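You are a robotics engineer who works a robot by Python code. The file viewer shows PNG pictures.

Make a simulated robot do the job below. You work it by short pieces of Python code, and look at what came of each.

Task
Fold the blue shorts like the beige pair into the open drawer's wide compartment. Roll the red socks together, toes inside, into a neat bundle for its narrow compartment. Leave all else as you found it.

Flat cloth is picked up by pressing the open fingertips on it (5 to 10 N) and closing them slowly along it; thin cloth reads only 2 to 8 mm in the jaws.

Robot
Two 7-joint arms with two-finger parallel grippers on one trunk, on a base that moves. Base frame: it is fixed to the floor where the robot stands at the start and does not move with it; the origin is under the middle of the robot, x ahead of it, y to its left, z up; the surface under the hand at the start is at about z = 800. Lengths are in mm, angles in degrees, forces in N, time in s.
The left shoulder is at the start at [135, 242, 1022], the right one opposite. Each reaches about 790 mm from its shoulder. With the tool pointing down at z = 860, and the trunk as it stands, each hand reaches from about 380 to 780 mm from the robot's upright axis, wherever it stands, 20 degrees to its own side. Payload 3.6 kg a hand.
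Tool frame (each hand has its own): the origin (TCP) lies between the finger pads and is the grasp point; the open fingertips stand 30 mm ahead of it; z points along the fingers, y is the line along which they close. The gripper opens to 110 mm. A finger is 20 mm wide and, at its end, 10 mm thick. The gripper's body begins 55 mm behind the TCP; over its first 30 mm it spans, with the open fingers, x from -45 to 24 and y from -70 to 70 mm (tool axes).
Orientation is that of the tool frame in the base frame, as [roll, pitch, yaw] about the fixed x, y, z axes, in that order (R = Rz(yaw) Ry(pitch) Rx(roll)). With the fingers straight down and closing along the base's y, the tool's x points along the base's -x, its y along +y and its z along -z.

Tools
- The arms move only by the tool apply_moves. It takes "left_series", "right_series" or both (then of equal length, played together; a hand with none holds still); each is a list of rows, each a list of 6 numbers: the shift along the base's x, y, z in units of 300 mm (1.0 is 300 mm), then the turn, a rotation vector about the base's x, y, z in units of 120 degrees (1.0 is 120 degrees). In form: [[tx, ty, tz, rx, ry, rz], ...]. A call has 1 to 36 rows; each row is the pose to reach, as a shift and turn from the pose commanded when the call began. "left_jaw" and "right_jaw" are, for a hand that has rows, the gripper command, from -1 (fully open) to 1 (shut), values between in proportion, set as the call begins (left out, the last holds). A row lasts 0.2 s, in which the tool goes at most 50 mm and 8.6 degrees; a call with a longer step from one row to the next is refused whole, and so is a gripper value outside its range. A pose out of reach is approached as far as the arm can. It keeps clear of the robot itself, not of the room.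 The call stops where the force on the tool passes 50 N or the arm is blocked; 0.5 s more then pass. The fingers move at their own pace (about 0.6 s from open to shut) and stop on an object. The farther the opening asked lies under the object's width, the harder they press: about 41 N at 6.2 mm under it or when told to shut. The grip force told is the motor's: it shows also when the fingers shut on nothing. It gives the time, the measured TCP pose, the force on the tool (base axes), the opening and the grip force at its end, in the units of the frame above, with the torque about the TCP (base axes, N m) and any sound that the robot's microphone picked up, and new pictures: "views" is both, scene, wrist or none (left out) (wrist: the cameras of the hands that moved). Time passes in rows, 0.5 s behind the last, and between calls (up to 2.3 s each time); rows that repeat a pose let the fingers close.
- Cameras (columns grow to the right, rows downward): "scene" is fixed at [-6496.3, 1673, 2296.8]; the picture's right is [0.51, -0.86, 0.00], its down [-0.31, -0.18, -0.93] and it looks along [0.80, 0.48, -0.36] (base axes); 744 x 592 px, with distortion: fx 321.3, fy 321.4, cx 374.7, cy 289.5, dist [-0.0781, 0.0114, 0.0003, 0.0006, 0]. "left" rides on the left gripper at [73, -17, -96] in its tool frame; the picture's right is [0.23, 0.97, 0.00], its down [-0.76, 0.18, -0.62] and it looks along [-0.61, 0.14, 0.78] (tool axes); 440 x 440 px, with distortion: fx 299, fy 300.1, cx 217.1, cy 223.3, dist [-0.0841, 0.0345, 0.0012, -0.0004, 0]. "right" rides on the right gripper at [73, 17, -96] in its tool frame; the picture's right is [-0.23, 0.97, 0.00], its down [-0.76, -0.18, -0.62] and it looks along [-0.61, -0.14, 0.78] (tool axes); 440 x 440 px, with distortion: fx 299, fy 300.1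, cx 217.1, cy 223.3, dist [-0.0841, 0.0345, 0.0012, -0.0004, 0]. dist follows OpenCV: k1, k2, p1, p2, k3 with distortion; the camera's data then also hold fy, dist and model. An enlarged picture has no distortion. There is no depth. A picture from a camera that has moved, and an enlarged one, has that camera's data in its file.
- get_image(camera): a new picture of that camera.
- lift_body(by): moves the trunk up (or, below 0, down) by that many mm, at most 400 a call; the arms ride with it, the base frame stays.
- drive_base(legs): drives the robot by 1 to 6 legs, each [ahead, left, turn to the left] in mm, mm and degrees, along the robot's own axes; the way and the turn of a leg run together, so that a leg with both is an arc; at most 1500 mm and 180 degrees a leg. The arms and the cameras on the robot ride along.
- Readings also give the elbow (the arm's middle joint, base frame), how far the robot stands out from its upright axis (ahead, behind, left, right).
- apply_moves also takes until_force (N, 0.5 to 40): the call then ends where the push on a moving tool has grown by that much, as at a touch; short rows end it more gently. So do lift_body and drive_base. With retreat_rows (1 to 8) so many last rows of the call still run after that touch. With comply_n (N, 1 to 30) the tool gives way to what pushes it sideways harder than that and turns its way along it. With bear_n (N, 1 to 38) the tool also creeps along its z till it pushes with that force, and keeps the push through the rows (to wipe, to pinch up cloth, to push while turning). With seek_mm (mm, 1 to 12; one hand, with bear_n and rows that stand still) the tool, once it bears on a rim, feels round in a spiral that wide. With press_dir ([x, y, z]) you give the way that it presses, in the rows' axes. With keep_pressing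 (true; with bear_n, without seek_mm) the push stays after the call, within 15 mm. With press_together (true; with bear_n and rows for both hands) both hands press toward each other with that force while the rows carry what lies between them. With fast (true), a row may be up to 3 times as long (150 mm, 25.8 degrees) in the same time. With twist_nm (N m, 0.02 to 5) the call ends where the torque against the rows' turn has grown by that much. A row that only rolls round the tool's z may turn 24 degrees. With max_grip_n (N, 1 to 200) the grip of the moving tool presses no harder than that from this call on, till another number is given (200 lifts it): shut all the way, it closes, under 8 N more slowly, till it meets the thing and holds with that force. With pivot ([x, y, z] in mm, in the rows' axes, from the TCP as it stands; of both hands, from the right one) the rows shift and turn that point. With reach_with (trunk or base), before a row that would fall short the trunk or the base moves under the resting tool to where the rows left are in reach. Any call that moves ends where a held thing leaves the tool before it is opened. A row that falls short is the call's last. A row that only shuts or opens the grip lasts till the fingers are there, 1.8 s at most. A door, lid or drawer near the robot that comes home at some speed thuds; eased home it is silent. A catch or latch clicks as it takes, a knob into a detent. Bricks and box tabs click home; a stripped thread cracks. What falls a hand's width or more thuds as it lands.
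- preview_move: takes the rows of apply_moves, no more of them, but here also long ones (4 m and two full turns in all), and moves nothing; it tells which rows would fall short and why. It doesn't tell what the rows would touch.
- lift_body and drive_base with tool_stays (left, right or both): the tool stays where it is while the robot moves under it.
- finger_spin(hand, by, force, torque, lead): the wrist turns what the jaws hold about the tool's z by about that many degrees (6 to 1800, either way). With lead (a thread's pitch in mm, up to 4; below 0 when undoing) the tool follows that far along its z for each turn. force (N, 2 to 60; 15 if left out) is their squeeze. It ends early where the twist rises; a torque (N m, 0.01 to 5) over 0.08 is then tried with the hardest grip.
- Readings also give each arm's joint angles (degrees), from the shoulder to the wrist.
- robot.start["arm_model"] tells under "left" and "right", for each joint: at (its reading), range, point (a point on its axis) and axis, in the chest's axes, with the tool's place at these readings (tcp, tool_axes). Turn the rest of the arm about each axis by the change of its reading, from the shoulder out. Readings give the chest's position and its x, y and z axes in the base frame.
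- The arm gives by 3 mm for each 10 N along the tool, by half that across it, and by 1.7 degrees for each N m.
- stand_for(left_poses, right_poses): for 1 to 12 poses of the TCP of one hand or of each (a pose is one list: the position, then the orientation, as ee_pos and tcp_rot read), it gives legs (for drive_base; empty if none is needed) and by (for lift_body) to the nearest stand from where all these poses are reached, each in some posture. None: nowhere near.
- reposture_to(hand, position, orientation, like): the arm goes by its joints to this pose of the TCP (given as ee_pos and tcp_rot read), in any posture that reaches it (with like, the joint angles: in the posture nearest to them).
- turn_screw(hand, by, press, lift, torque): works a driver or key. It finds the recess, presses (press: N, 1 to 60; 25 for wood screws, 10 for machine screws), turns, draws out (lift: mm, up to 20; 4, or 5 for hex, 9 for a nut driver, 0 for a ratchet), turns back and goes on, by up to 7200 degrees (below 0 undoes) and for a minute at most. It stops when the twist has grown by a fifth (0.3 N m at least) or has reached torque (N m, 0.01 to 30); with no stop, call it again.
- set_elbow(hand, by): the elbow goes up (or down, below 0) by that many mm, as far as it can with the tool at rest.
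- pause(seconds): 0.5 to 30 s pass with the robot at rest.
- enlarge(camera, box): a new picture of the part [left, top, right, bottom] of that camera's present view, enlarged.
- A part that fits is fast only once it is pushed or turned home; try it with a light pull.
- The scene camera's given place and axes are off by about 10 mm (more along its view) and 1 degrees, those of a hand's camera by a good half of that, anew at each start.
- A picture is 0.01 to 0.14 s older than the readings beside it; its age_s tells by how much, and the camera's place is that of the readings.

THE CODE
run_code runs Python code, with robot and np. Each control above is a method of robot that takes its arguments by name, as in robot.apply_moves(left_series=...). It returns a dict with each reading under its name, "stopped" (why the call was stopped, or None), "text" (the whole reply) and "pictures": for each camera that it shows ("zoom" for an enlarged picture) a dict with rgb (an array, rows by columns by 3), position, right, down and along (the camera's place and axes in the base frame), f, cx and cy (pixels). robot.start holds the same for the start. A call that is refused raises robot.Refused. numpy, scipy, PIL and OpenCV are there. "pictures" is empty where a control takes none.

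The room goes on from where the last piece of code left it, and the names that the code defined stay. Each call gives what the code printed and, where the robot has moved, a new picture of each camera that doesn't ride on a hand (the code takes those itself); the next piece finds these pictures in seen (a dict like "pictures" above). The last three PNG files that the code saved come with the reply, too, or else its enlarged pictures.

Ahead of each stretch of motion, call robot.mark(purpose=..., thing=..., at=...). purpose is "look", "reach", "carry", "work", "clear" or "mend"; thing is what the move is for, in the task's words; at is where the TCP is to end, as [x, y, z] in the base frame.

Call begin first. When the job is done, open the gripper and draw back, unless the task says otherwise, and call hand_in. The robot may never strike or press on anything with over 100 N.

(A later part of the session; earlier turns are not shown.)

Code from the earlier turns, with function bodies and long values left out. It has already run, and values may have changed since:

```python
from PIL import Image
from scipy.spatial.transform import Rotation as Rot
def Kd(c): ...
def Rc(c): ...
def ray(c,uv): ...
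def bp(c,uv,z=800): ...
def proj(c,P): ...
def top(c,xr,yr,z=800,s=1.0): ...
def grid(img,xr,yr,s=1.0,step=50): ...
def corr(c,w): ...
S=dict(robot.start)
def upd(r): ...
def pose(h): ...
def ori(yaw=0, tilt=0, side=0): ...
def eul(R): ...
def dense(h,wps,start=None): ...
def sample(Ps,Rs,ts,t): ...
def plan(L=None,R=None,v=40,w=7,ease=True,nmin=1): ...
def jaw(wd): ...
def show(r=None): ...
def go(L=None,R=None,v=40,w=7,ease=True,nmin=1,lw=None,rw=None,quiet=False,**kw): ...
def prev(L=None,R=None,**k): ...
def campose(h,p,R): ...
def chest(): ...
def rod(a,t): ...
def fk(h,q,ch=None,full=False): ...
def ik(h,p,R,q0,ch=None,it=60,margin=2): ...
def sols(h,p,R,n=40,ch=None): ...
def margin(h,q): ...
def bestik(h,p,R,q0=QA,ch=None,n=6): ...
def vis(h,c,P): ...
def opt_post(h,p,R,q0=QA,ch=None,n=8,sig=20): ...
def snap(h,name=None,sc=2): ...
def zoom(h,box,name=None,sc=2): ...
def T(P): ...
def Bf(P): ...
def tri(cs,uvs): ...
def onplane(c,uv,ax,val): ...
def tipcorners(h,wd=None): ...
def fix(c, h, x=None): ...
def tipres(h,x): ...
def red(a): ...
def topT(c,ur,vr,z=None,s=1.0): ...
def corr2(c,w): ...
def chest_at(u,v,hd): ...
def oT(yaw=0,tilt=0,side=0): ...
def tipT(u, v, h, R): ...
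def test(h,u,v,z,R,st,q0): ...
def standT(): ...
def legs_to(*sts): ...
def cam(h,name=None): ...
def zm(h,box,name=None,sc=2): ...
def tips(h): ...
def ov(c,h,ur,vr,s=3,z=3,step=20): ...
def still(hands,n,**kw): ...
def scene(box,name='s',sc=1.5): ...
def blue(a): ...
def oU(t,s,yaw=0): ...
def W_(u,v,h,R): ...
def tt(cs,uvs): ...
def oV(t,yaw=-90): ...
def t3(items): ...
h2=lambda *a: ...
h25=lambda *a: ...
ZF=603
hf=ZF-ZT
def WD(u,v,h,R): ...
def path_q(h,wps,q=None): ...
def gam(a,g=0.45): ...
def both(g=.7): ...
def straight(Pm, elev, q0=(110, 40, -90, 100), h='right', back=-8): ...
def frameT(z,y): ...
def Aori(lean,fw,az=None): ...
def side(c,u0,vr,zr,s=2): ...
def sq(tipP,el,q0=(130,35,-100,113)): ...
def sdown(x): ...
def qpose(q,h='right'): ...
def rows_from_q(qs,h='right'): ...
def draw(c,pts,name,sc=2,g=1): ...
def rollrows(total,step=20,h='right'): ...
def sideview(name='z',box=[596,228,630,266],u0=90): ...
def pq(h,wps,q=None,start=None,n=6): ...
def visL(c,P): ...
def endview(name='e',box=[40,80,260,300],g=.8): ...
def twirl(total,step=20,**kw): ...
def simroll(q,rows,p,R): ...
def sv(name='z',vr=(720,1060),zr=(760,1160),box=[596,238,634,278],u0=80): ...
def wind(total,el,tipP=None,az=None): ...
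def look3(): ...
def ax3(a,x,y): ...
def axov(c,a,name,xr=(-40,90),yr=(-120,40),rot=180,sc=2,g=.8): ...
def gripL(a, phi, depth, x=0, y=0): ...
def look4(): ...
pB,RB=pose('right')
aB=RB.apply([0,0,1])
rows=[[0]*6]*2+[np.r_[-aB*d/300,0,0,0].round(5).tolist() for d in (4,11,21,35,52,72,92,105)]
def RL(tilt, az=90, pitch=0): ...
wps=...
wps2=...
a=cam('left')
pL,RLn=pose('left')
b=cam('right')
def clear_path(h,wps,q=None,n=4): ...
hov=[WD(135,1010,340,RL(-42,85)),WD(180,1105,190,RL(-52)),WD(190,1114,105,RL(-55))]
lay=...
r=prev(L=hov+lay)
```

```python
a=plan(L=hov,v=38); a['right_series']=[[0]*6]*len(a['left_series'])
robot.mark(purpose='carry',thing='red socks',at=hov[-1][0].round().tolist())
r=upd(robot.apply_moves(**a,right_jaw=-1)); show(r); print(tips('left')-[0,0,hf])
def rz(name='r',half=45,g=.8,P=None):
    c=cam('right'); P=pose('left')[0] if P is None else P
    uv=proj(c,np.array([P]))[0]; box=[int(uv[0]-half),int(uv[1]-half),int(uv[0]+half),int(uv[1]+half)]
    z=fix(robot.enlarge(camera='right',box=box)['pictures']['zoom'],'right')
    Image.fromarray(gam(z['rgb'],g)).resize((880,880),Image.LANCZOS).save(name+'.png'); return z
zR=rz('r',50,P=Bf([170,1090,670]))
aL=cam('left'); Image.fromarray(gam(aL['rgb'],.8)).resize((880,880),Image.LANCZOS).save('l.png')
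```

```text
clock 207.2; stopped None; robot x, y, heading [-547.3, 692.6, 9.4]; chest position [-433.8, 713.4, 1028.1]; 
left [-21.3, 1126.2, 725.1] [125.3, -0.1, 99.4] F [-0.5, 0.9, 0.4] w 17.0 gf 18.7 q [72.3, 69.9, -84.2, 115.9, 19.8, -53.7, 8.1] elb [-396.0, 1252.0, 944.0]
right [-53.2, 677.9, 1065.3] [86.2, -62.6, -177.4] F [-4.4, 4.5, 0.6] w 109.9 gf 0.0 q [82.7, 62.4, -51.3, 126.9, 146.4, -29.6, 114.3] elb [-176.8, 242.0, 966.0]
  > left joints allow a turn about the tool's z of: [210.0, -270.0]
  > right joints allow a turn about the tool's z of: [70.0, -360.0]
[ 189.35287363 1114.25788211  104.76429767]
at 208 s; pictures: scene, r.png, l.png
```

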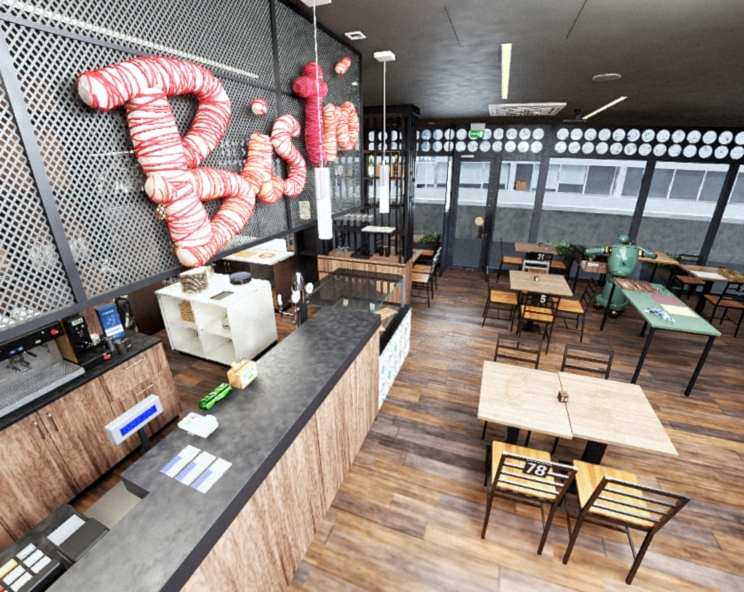

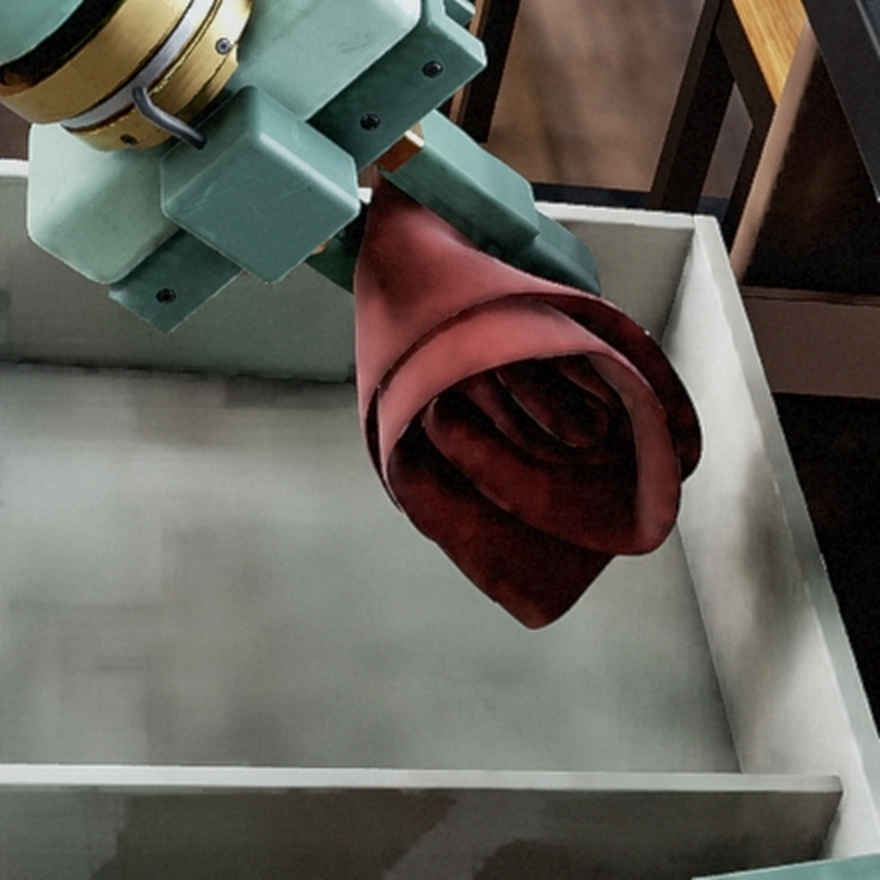

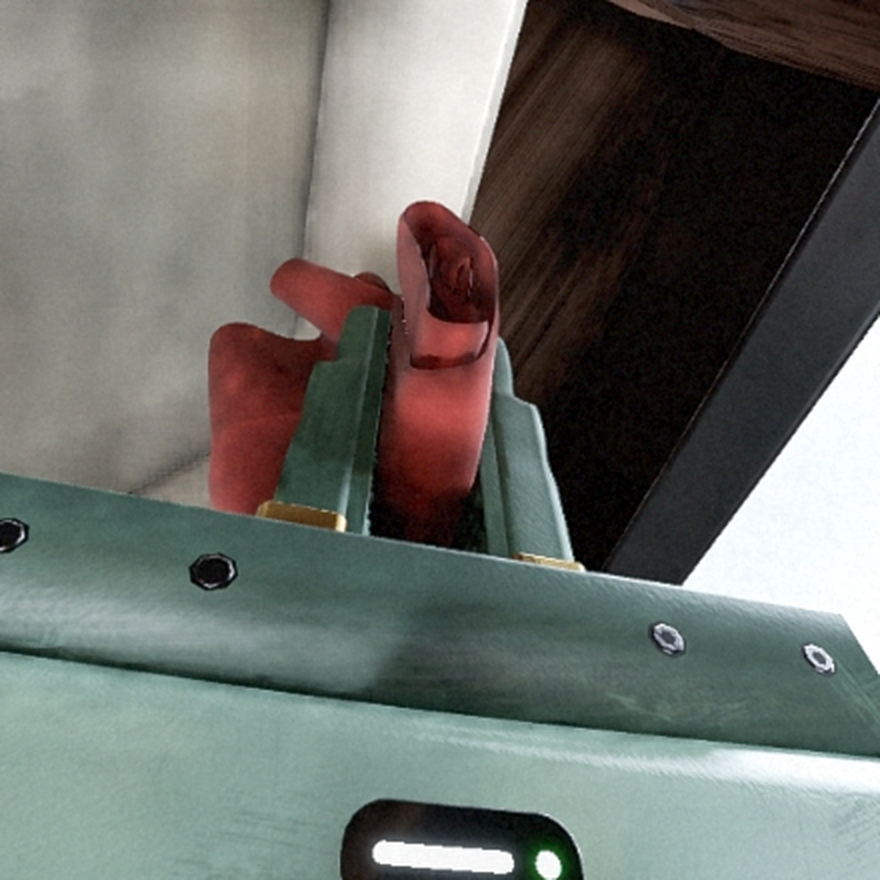

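```python
def onv(c,px,v,sc=1):
    d=T(ray(c,np.array([px],float)/sc)[0]); o=T(np.array(c['position'],float)); P=o+d*(v-o[1])/d[1]; return (P-[0,0,ZF]).round()
print(zR['rgb'].shape)
for nm,px in [('cuff corner',(535,628)),('cuff up',(612,555)),('outer corner',(405,513)),('roll bottom',(640,553)),('roll left',(365,420)),('roll right',(700,440)),('finger tip',(598,288))]:
    print(nm,[onv(zR,px,v,2).tolist() for v in (1035,1050,1070,1104)])
for nm,px in [('inner cuff',(282,275)),('outer cuff',(222,330)),('outer low',(212,500)),('roll end',(420,203))]:
    print(nm,[onv(aL,px,v,2).tolist() for v in (1148,1110,1100,1085,1070,1050)])
print(T(bp(zR,np.array([[697,218],[840,778]],float)/2,672)).round(), T(bp(aL,np.array([[328,10],[303,260]],float)/2,603)).round())
Image.fromarray(gam(zR['rgb'],.5)).resize((880,880),Image.LANCZOS).save('r.png')
c=robot.enlarge(camera='left',box=[80,80,270,270])['pictures']['zoom']; Image.fromarray(gam(c['rgb'],.6)).resize((880,880),Image.LANCZOS).save('l.png')
```

```text
(440, 440, 3)
cuff corner [[189.0, 1035.0, 55.0], [194.0, 1050.0, 39.0], [201.0, 1070.0, 18.0], [214.0, 1104.0, -18.0]]
cuff up [[203.0, 1035.0, 83.0], [209.0, 1050.0, 68.0], [216.0, 1070.0, 47.0], [230.0, 1104.0, 13.0]]
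outer corner [[148.0, 1035.0, 93.0], [152.0, 1050.0, 79.0], [158.0, 1070.0, 59.0], [167.0, 1104.0, 26.0]]
roll bottom [[210.0, 1035.0, 84.0], [216.0, 1050.0, 69.0], [224.0, 1070.0, 49.0], [238.0, 1104.0, 15.0]]
roll left [[134.0, 1035.0, 123.0], [137.0, 1050.0, 109.0], [142.0, 1070.0, 91.0], [150.0, 1104.0, 60.0]]
roll right [[215.0, 1035.0, 123.0], [222.0, 1050.0, 110.0], [230.0, 1070.0, 91.0], [244.0, 1104.0, 60.0]]
finger tip [[179.0, 1035.0, 168.0], [184.0, 1050.0, 156.0], [191.0, 1070.0, 140.0], [203.0, 1104.0, 112.0]]
inner cuff [[137.0, 1148.0, 108.0], [196.0, 1110.0, 50.0], [211.0, 1100.0, 35.0], [235.0, 1085.0, 12.0], [258.0, 1070.0, -11.0], [289.0, 1050.0, -41.0]]
outer cuff [[120.0, 1148.0, 116.0], [162.0, 1110.0, 66.0], [173.0, 1100.0, 53.0], [189.0, 1085.0, 33.0], [206.0, 1070.0, 13.0], [228.0, 1050.0, -13.0]]
outer low [[100.0, 1148.0, 139.0], [124.0, 1110.0, 110.0], [130.0, 1100.0, 102.0], [139.0, 1085.0, 91.0], [149.0, 1070.0, 79.0], [161.0, 1050.0, 64.0]]
roll end [[192.0, 1148.0, 94.0], [302.0, 1110.0, 23.0], [331.0, 1100.0, 5.0], [374.0, 1085.0, -23.0], [418.0, 1070.0, -51.0], [476.0, 1050.0, -89.0]]
[[ 258. 1194.  672.]
 [ 254.  977.  672.]] [[ 256. 1173.  603.]
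 [ 258. 1082.  603.]]
at 208 s; pictures: r.png, l.png
```

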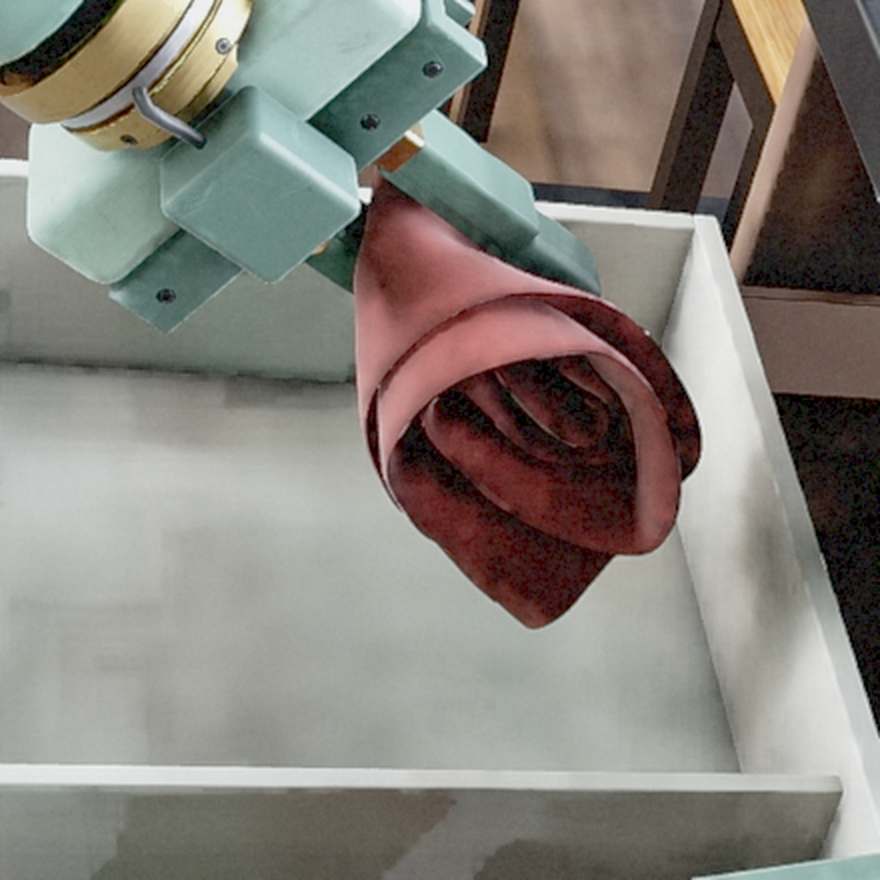

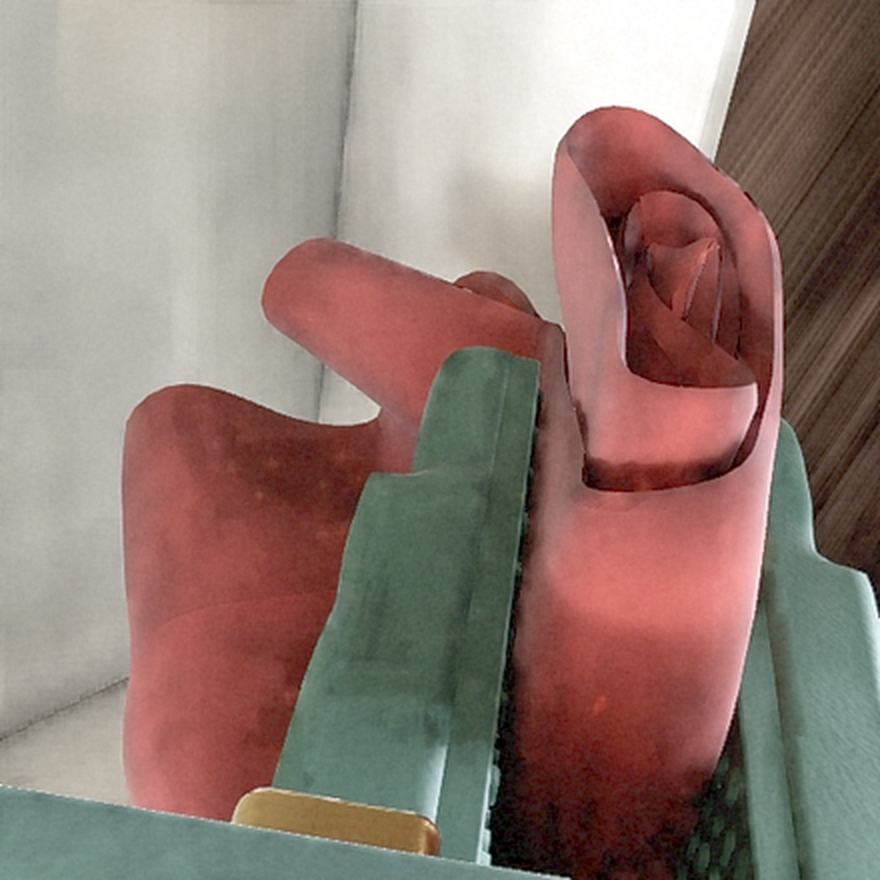

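```python
lay=[WD(152,1112,64,RL(-44,90,-3)),WD(112,1110,34,RL(-28,90,-6)),WD(80,1110,23,RL(-11,90,-7)),WD(58,1110,21,RL(6,90,-7))]
end=[WD(52,1110,20,RL(20,90,-6)),WD(50,1110,20,RL(34,90,-4))]
clear_path('left',lay+end)
r=prev(L=lay,v=18,w=5); assert 'every row' in r['text']
robot.mark(purpose='carry',thing='red socks',at=lay[-1][0].round().tolist())
r=go(L=lay,v=18,w=5); print(tips('left')-[0,0,hf])
zR=rz('r',50,P=Bf([80,1090,640]),g=.65)
aL=cam('left'); Image.fromarray(gam(aL['rgb'],.7)).resize((880,880),Image.LANCZOS).save('l.png')
```

```text
0.0 [ 73.  72. -88. 116.  31. -50.  -0.] elb [-190. 1304.  949.] panel,slab,floor,side,divider [np.float64(49.0), np.float64(128.0), np.float64(78.0), np.float64(55.0), np.float64(80.0)]
0.0 [ 79.  72. -93. 114.  58. -51. -17.] elb [-186. 1304.  959.] panel,slab,floor,side,divider [np.float64(60.0), np.float64(137.0), np.float64(75.0), np.float64(52.0), np.float64(83.0)]
0.0 [ 85.  69. -96. 109.  85. -63. -28.] elb [-168. 1298.  963.] panel,slab,floor,side,divider [np.float64(85.0), np.float64(142.0), np.float64(90.0), np.float64(55.0), np.float64(89.0)]
0.0 [ 89.  63. -97. 100. 108. -79. -31.] elb [-138. 1283.  961.] panel,slab,floor,side,divider [np.float64(99.0), np.float64(130.0), np.float64(95.0), np.float64(57.0), np.float64(91.0)]
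0.0 [  91.   55. -100.   87.  125.  -94.  -31.] elb [-102. 1257.  955.] panel,slab,floor,side,divider [np.float64(115.0), np.float64(91.0), np.float64(75.0), np.float64(53.0), np.float64(83.0)]
0.0 [  92.   45. -105.   70.  141. -110.  -30.] elb [ -64. 1216.  945.] panel,slab,floor,side,divider [np.float64(123.0), np.float64(42.0), np.float64(52.0), np.float64(50.0), np.float64(79.0)]
13 rows: every row is in reach
clock 211.3; stopped None; robot x, y, heading [-547.3, 692.6, 9.4]; chest position [-433.9, 713.3, 1028.4]; 
left [-123.0, 1108.3, 653.8] [-174.6, 6.8, 100.2] F [-0.1, 0.5, -0.4] w 16.8 gf 17.8 q [88.4, 63.5, -97.0, 100.2, 107.4, -79.1, -30.8] elb [-350.2, 1242.9, 961.1]
right [-53.0, 677.7, 1065.4] [86.2, -62.6, -177.4] F [-4.4, 4.2, 0.3] w 109.9 gf 0.0 q [82.6, 62.4, -51.2, 126.9, 146.4, -29.6, 114.2] elb [-176.8, 242.0, 966.0]
  > left joints allow a turn about the tool's z of: [140.0, -210.0]
[  58.82929753 1109.83060536   21.14323924]
at 212 s; pictures: scene, r.png, l.png
```

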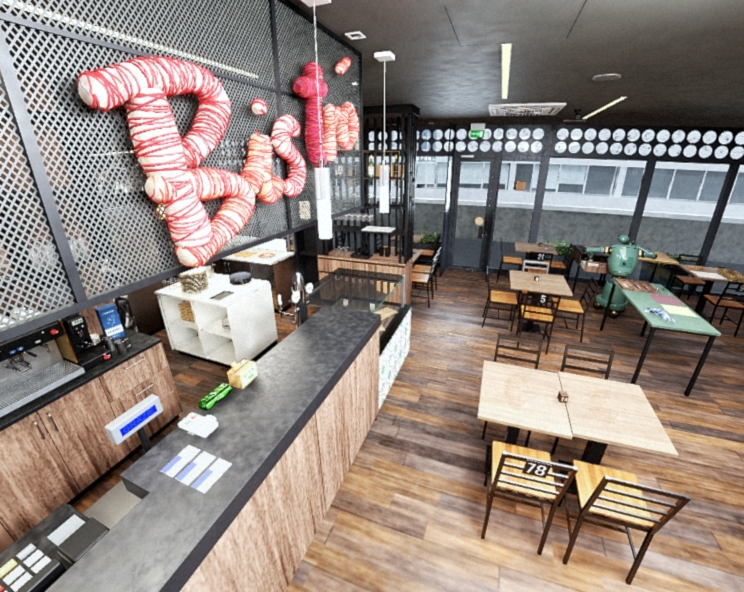

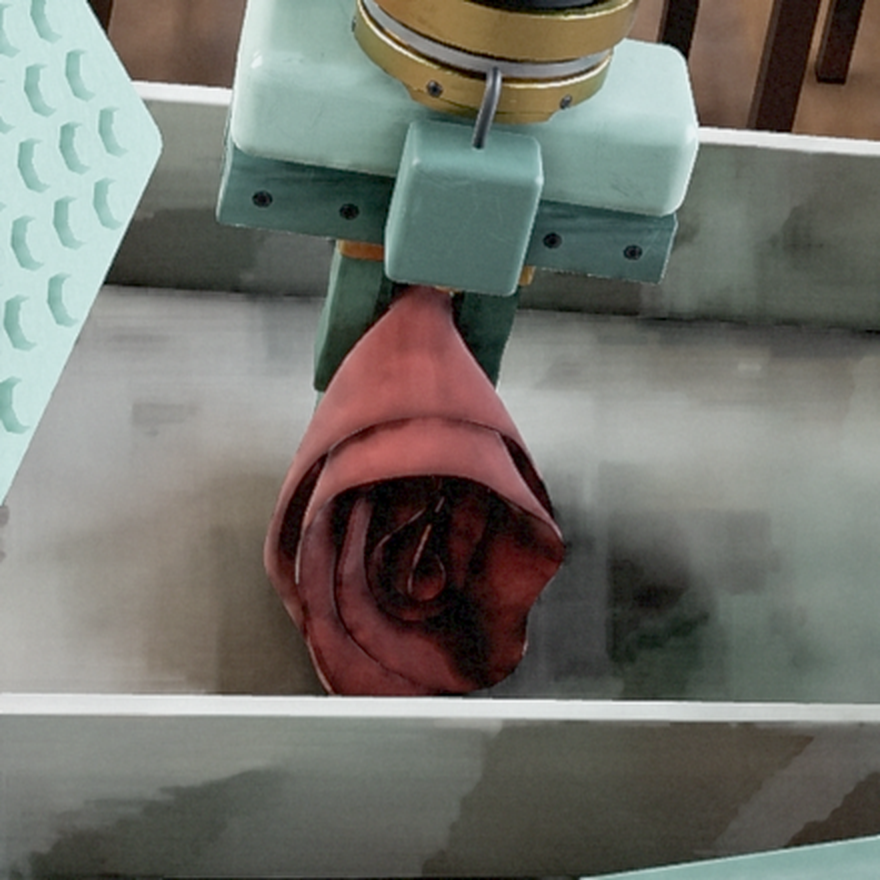

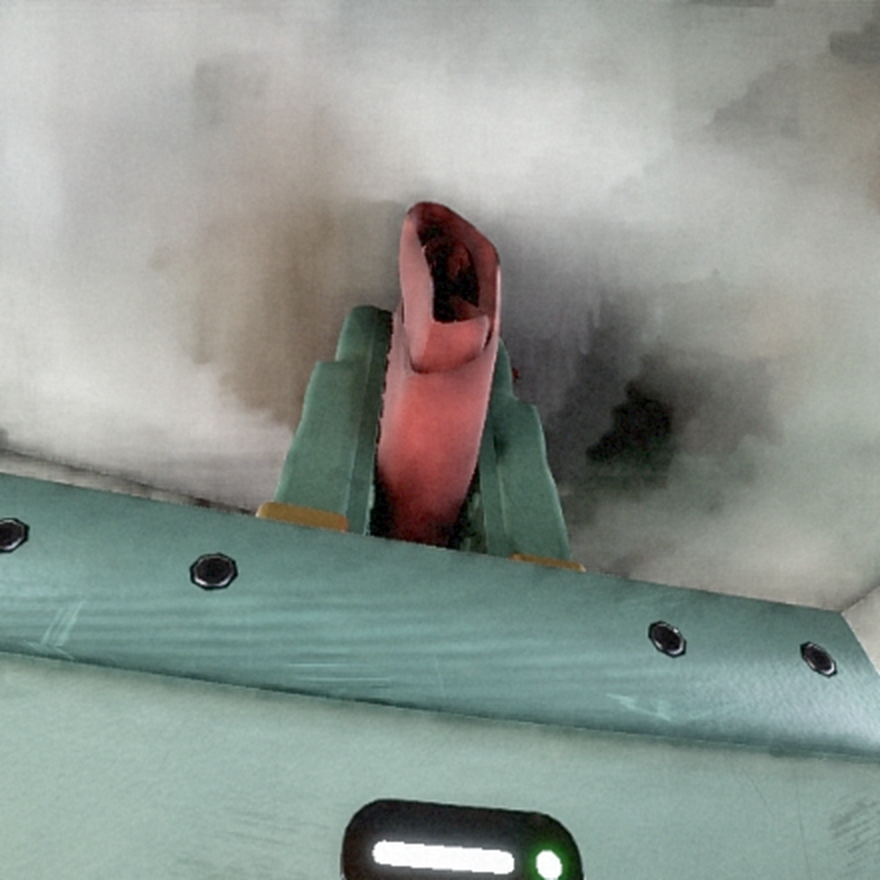

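```python
c=fix(robot.enlarge(camera='left',box=[160,90,320,280])['pictures']['zoom'],'left'); Image.fromarray(gam(c['rgb'],.5)).resize((740,880),Image.LANCZOS).save('l.png')
zR=rz('r',28,P=Bf([60,1065,628]),g=.45)
print('sliver',T(bp(aL,np.array([[259,187]],float),605)).round(), 'end',[onv(aL,(420,203),v,2).tolist() for v in (1140,1145,1150)])
```

```text
sliver [[  89. 1099.  605.]] end [[50.0, 1140.0, 3.0], [51.0, 1145.0, 15.0], [51.0, 1150.0, 27.0]]
at 212 s; pictures: l.png, r.png
```

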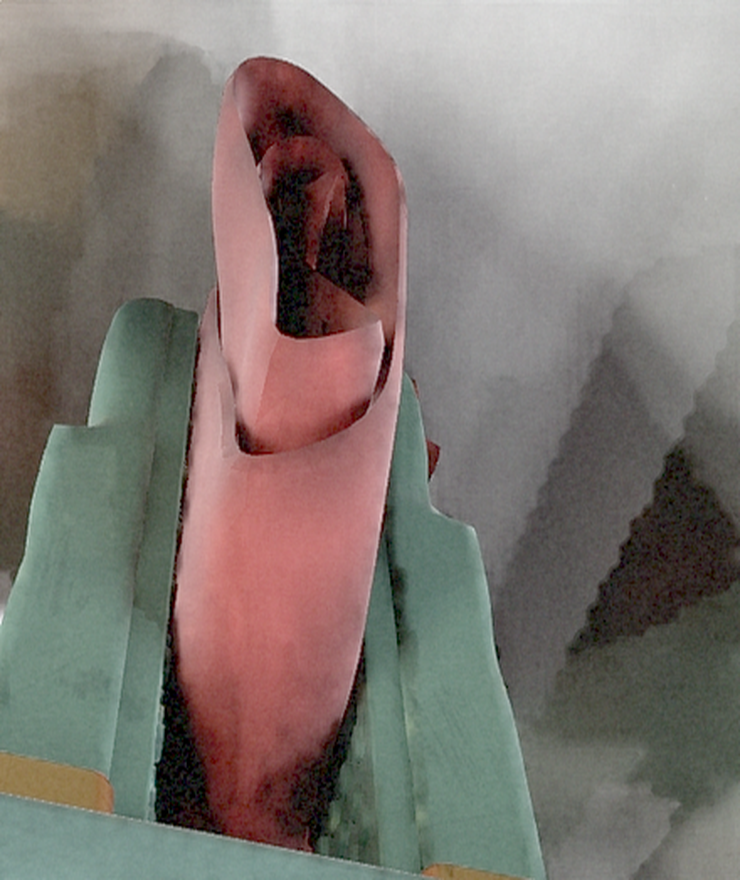

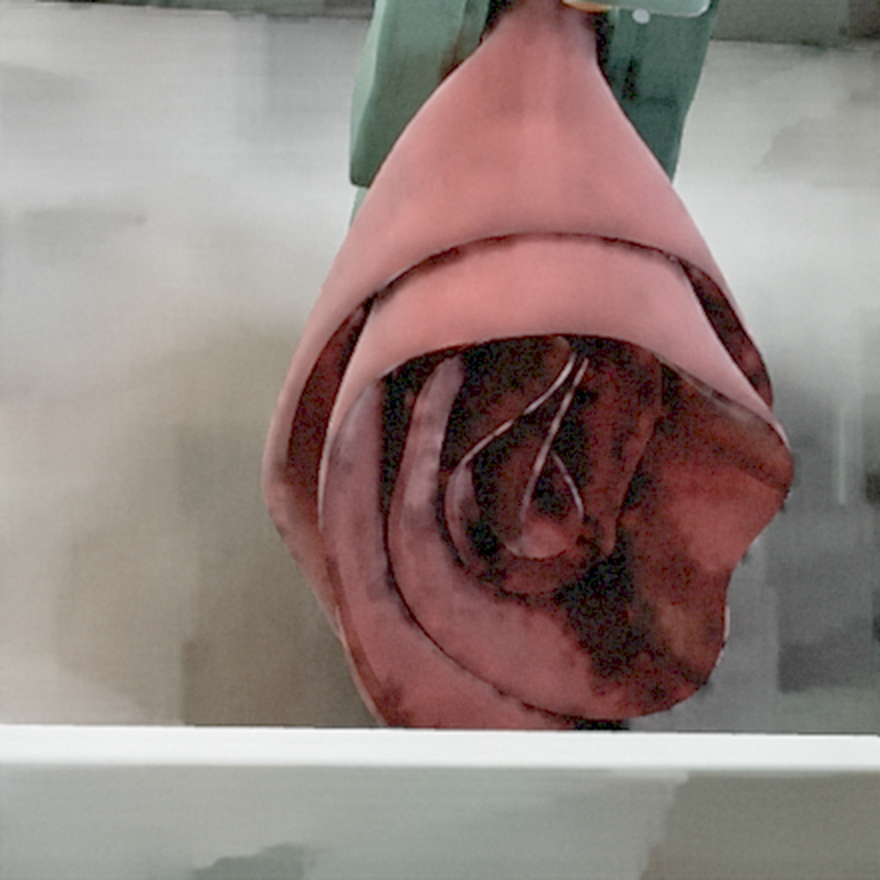

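```python
w=[WD(56,1110,14,RL(4,90,-4))]
robot.mark(purpose='carry',thing='red socks',at=w[-1][0].round().tolist())
r=go(L=w,v=4,w=2); print(tips('left')-[0,0,hf])
robot.mark(purpose='clear',thing='red socks',at=w[-1][0].round().tolist())
r=still(['left'],3,lw=72)
zR=rz('r',36,P=Bf([60,1085,632]),g=.55)
aL=cam('left'); Image.fromarray(gam(aL['rgb'],.7)).resize((880,880),Image.LANCZOS).save('l.png')
```

```text
clock 212.8; stopped None; robot x, y, heading [-547.3, 692.6, 9.4]; chest position [-434.0, 713.3, 1028.5]; 
left [-126.3, 1106.9, 647.7] [-176.0, 3.9, 100.1] F [-0.2, 1.0, 0.4] w 17.0 gf 17.7 q [88.0, 63.2, -97.9, 102.3, 102.5, -78.9, -26.7] elb [-349.1, 1241.9, 959.0]
right [-53.1, 677.7, 1065.5] [86.2, -62.6, -177.4] F [-4.5, 4.5, 0.3] w 109.9 gf 0.1 q [82.6, 62.4, -51.2, 126.8, 146.4, -29.6, 114.2] elb [-176.8, 242.0, 966.0]
  > left joints allow a turn about the tool's z of: [140.0, -200.0]
[  56.05205918 1110.50775406   14.8423809 ]
clock 218.5; stopped None; robot x, y, heading [-547.3, 692.6, 9.4]; chest position [-434.0, 713.4, 1028.5]; 
left [-126.4, 1106.6, 646.9] [-176.0, 4.0, 100.0] F [-0.2, 0.6, -0.3] w 72.5 gf 0.0 q [87.9, 63.1, -97.9, 102.2, 102.4, -78.7, -26.8] elb [-349.1, 1241.9, 959.0]
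right [-53.1, 677.8, 1065.5] [86.2, -62.6, -177.4] F [-4.6, 4.2, 0.4] w 109.9 gf 0.0 q [82.6, 62.4, -51.2, 126.8, 146.4, -29.6, 114.2] elb [-176.8, 242.0, 966.0]
  > left joints allow a turn about the tool's z of: [140.0, -200.0]
[  55.9 1110.2 -180. ] [ 64.8 706.8 269.4]
at 219 s; pictures: scene, r.png, l.png
```

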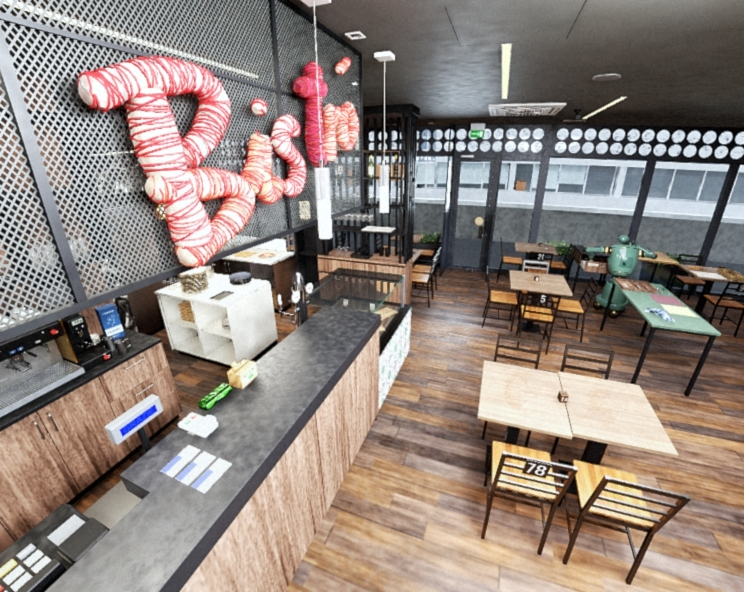

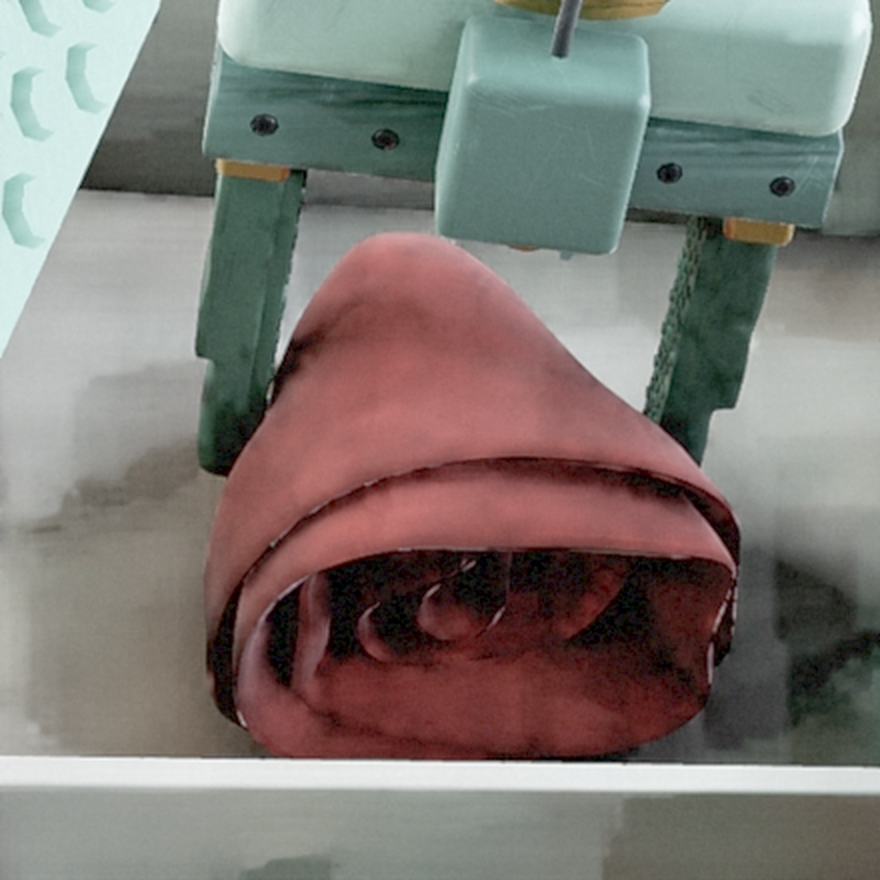

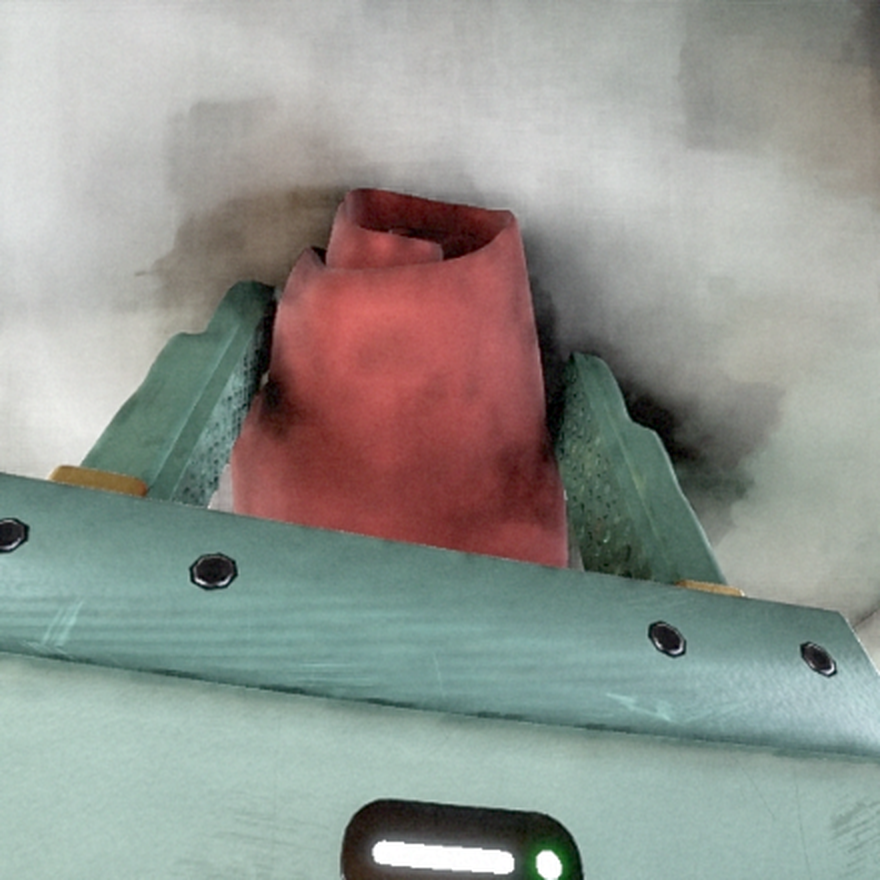

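```python
w=[WD(54,1110,45,RL(3,90,-4)),WD(50,1085,135,RL(0,90,-12))]
a=plan(L=w,v=22); a['left_series']=[[0]*6]*1+a['left_series']
print(robot.preview_move(**a)['text'])
robot.mark(purpose='clear',thing='red socks',at=w[-1][0].round().tolist())
r=upd(robot.apply_moves(**a,left_jaw=-1)); show(r)
zR=rz('r',40,P=Bf([55,1085,632]),g=.55)
aL=cam('left'); Image.fromarray(gam(aL['rgb'],.7)).resize((880,880),Image.LANCZOS).save('l.png')
```

```text
every row is in reach
clock 220.9; stopped None; robot x, y, heading [-547.3, 692.6, 9.4]; chest position [-434.0, 713.4, 1028.5]; 
left [-130.9, 1084.0, 767.5] [-179.9, 11.6, 99.6] F [-0.2, 0.3, -0.5] w 109.4 gf 0.0 q [98.0, 72.6, -90.5, 116.3, 116.7, -87.8, -22.0] elb [-388.1, 1258.9, 999.1]
right [-53.1, 677.8, 1065.4] [86.1, -62.6, -177.4] F [-4.6, 4.6, 0.4] w 109.9 gf 0.1 q [82.6, 62.4, -51.2, 126.8, 146.5, -29.6, 114.2] elb [-176.8, 242.0, 966.0]
  > left joints allow a turn about the tool's z of: [150.0, -200.0]
at 221 s; pictures: scene, r.png, l.png
```

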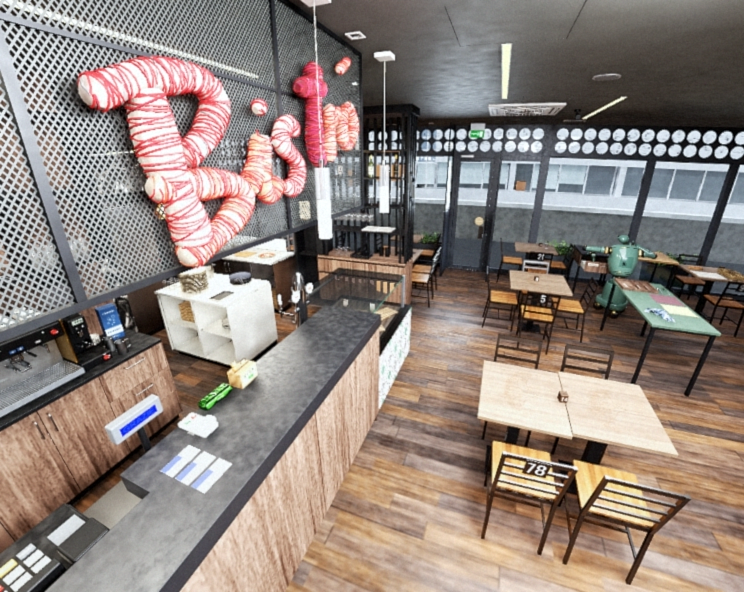

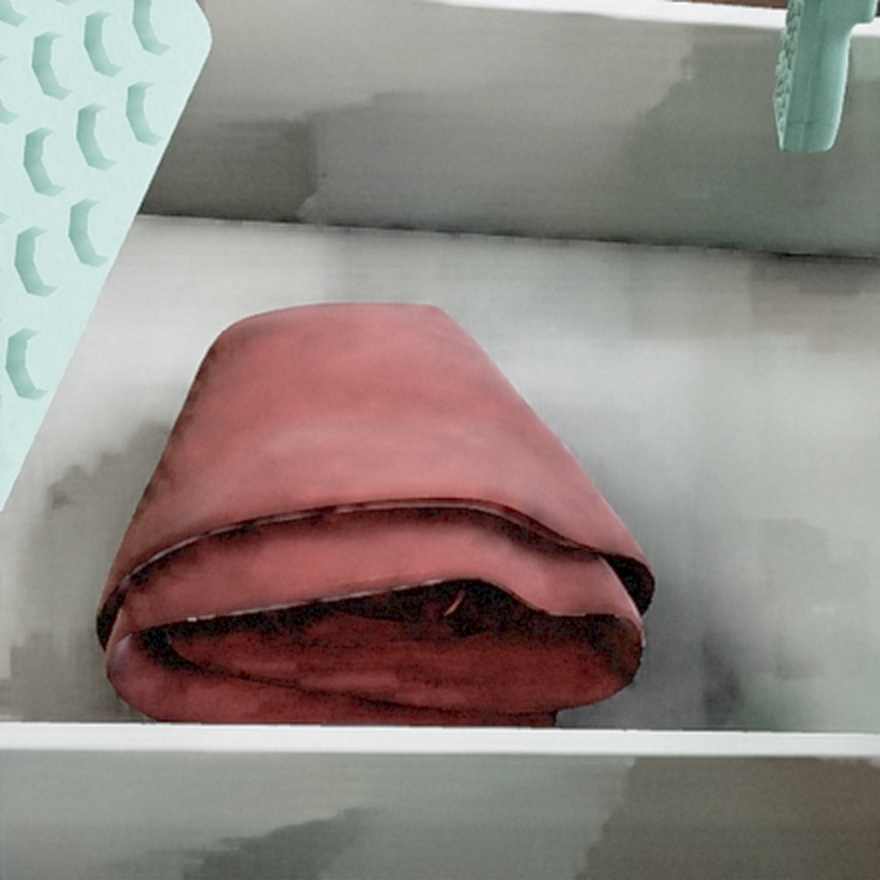

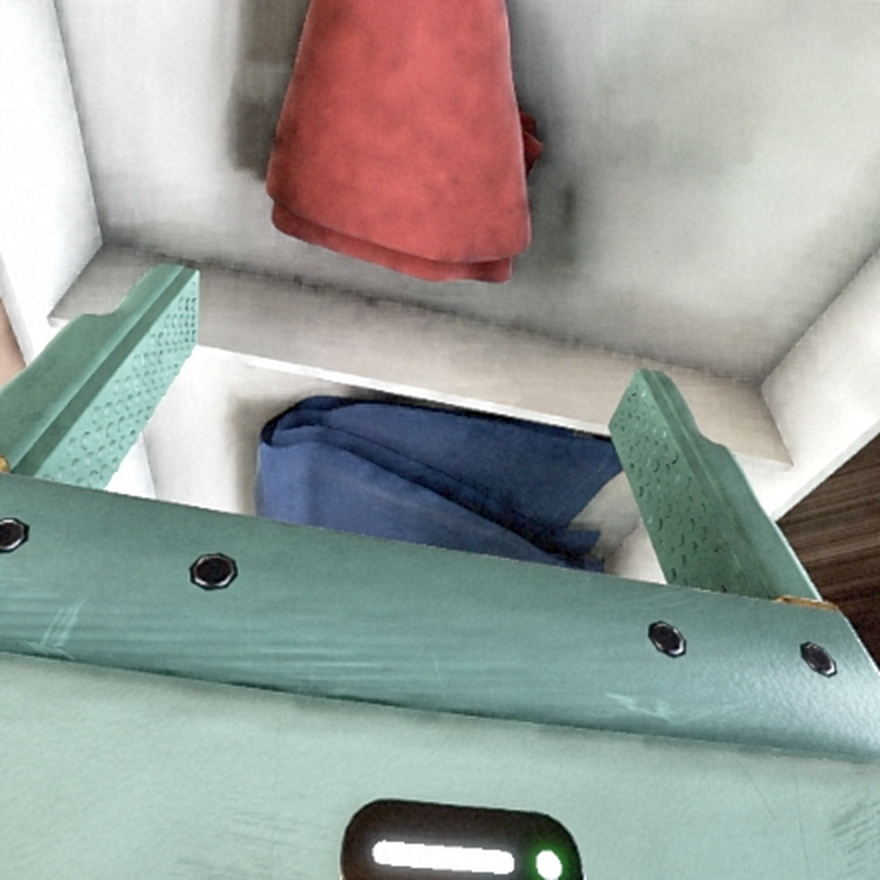

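```python
w=[WD(55,1175,290,RL(-6,90,-10))]
clear_path('left',w)
r=prev(L=w); assert 'every row' in r['text']
robot.mark(purpose='clear',thing='red socks',at=w[-1][0].round().tolist())
r=go(L=w)
aL=cam('left'); Image.fromarray(gam(aL['rgb'],.7)).resize((880,880),Image.LANCZOS).save('l.png')
uv=proj(aL,np.array([Bf([50,1090,620])]))[0]; print(uv)
y0=max(0,int(uv[1]-70)); zL=fix(robot.enlarge(camera='left',box=[int(uv[0]-70),y0,int(uv[0]+70),y0+140])['pictures']['zoom'],'left')
Image.fromarray(gam(zL['rgb'],.6)).resize((880,880),Image.LANCZOS).save('l2.png')
bR=cam('right'); Image.fromarray(gam(bR['rgb'],.7)).resize((880,880),Image.LANCZOS).save('r.png')
```

```text
0.0 [ 116.   83.  -82.  111.  141. -115.  -22.] elb [-226. 1323. 1035.] panel,slab,floor,side,divider [np.float64(211.0), np.float64(240.0), np.float64(362.0), np.float64(293.0), np.float64(342.0)]
5 rows: every row is in reach
clock 222.5; stopped None; robot x, y, heading [-547.3, 692.6, 9.4]; chest position [-433.9, 713.4, 1028.4]; 
left [-142.9, 1172.7, 922.1] [174.1, 10.2, 98.4] F [-0.7, 0.4, -0.2] w 109.4 gf 0.1 q [113.3, 82.4, -78.7, 110.5, 141.1, -116.0, -22.1] elb [-440.0, 1266.8, 1033.9]
right [-53.0, 677.9, 1065.3] [86.2, -62.6, -177.4] F [-4.5, 4.4, 0.5] w 109.9 gf 0.1 q [82.6, 62.4, -51.2, 126.8, 146.4, -29.6, 114.2] elb [-176.8, 242.0, 966.0]
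  > left joints allow a turn about the tool's z of: [150.0, -190.0]
[183.9349268   87.25977979]
at 222 s; pictures: scene, l.png, l2.png, r.png
```

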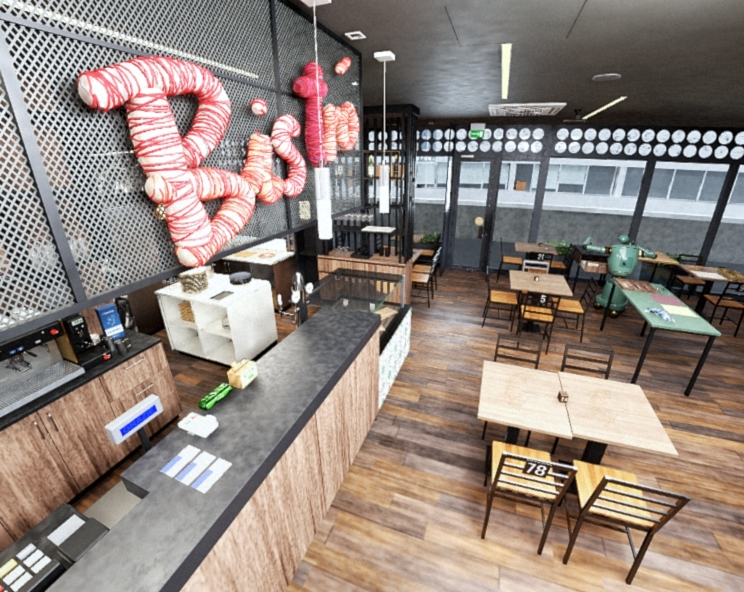

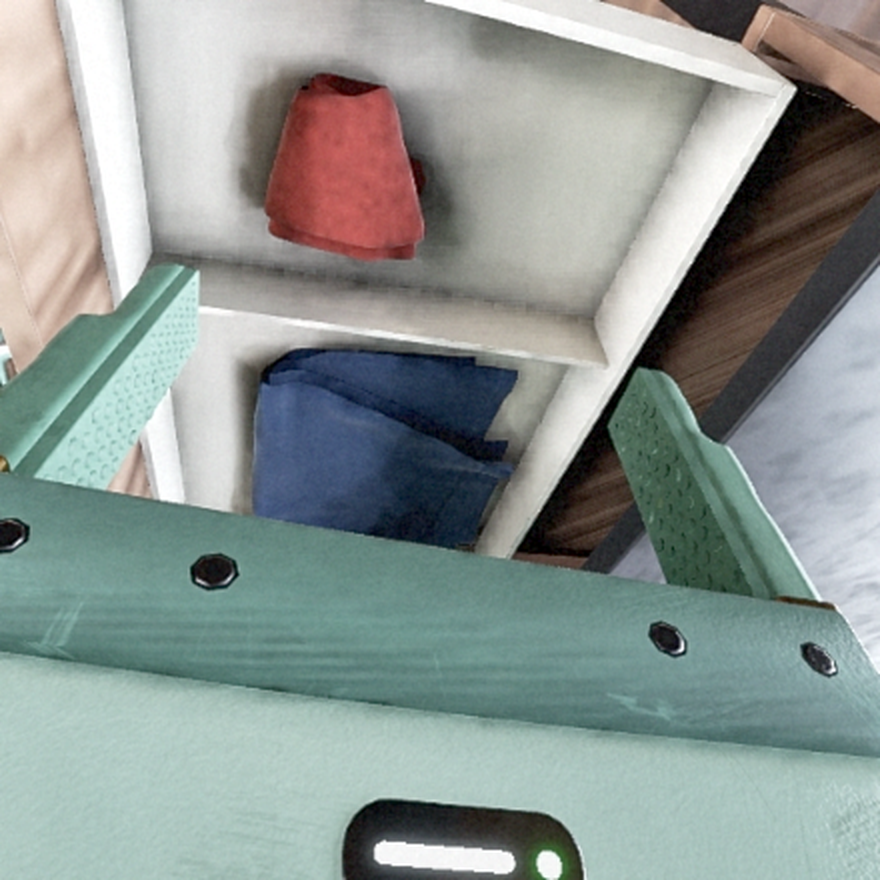

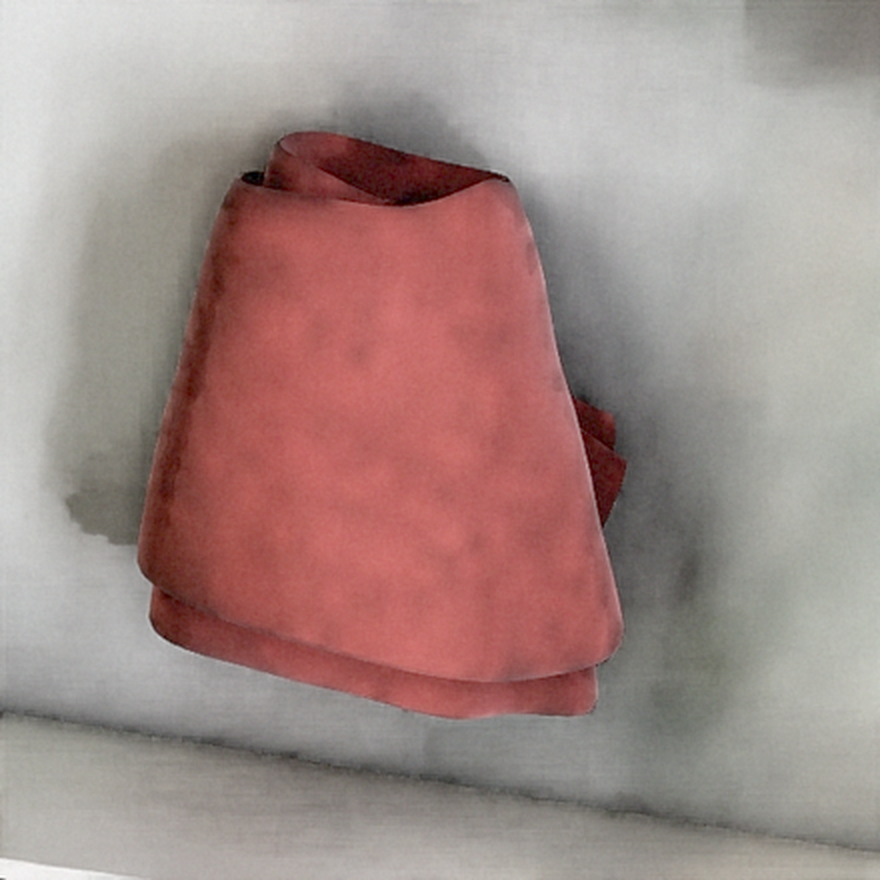

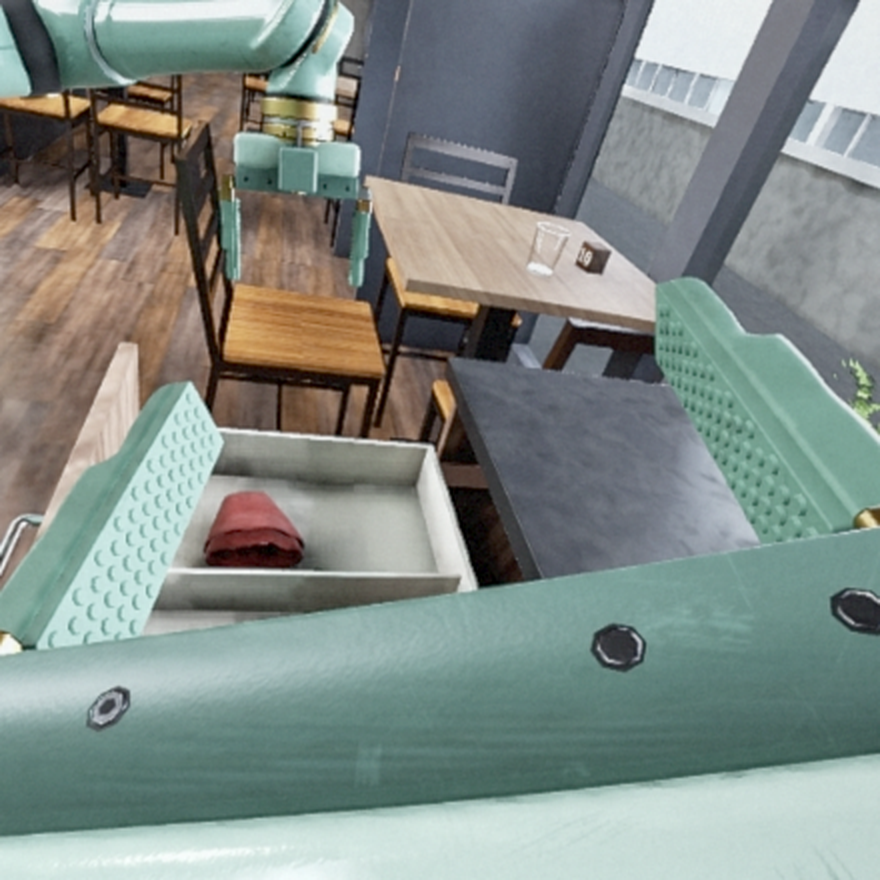

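```python
z1=zL
r=upd(robot.pause(seconds=5))
uv=proj(aL,np.array([Bf([50,1090,620])]))[0]; y0=max(0,int(uv[1]-70))
z2=fix(robot.enlarge(camera='left',box=[int(uv[0]-70),y0,int(uv[0]+70),y0+140])['pictures']['zoom'],'left')
def redmask(c):
    a=c['rgb'].astype(float); return (a[...,0]>1.6*a[...,1]+8)&(a[...,0]>1.6*a[...,2]+8)
for z in (z1,z2):
    m=redmask(z); yy,xx=np.nonzero(m); P=T(bp(z,np.c_[xx,yy].astype(float),ZF+14))
    print(m.sum(),np.percentile(P[:,:2],[0.05,99.95],axis=0).round().tolist())
grid(topT(z2,(-40,140),(1000,1180),ZF+14,4),(-40,140),(1000,1180),4,20).save('t.png')
zs=fix(robot.enlarge(camera='left',box=[100,140,290,290])['pictures']['zoom'],'left')
Image.fromarray(gam(zs['rgb'],.6)).resize((880,int(880*zs['rgb'].shape[0]/zs['rgb'].shape[1])),Image.LANCZOS).save('s.png')
zR=rz('r',34,P=Bf([45,1080,622]),g=.5)
```

```text
53753 [[-15.0, 1025.0], [95.0, 1145.0]]
53835 [[-15.0, 1025.0], [95.0, 1145.0]]
at 227 s; pictures: scene, t.png, s.png, r.png
```

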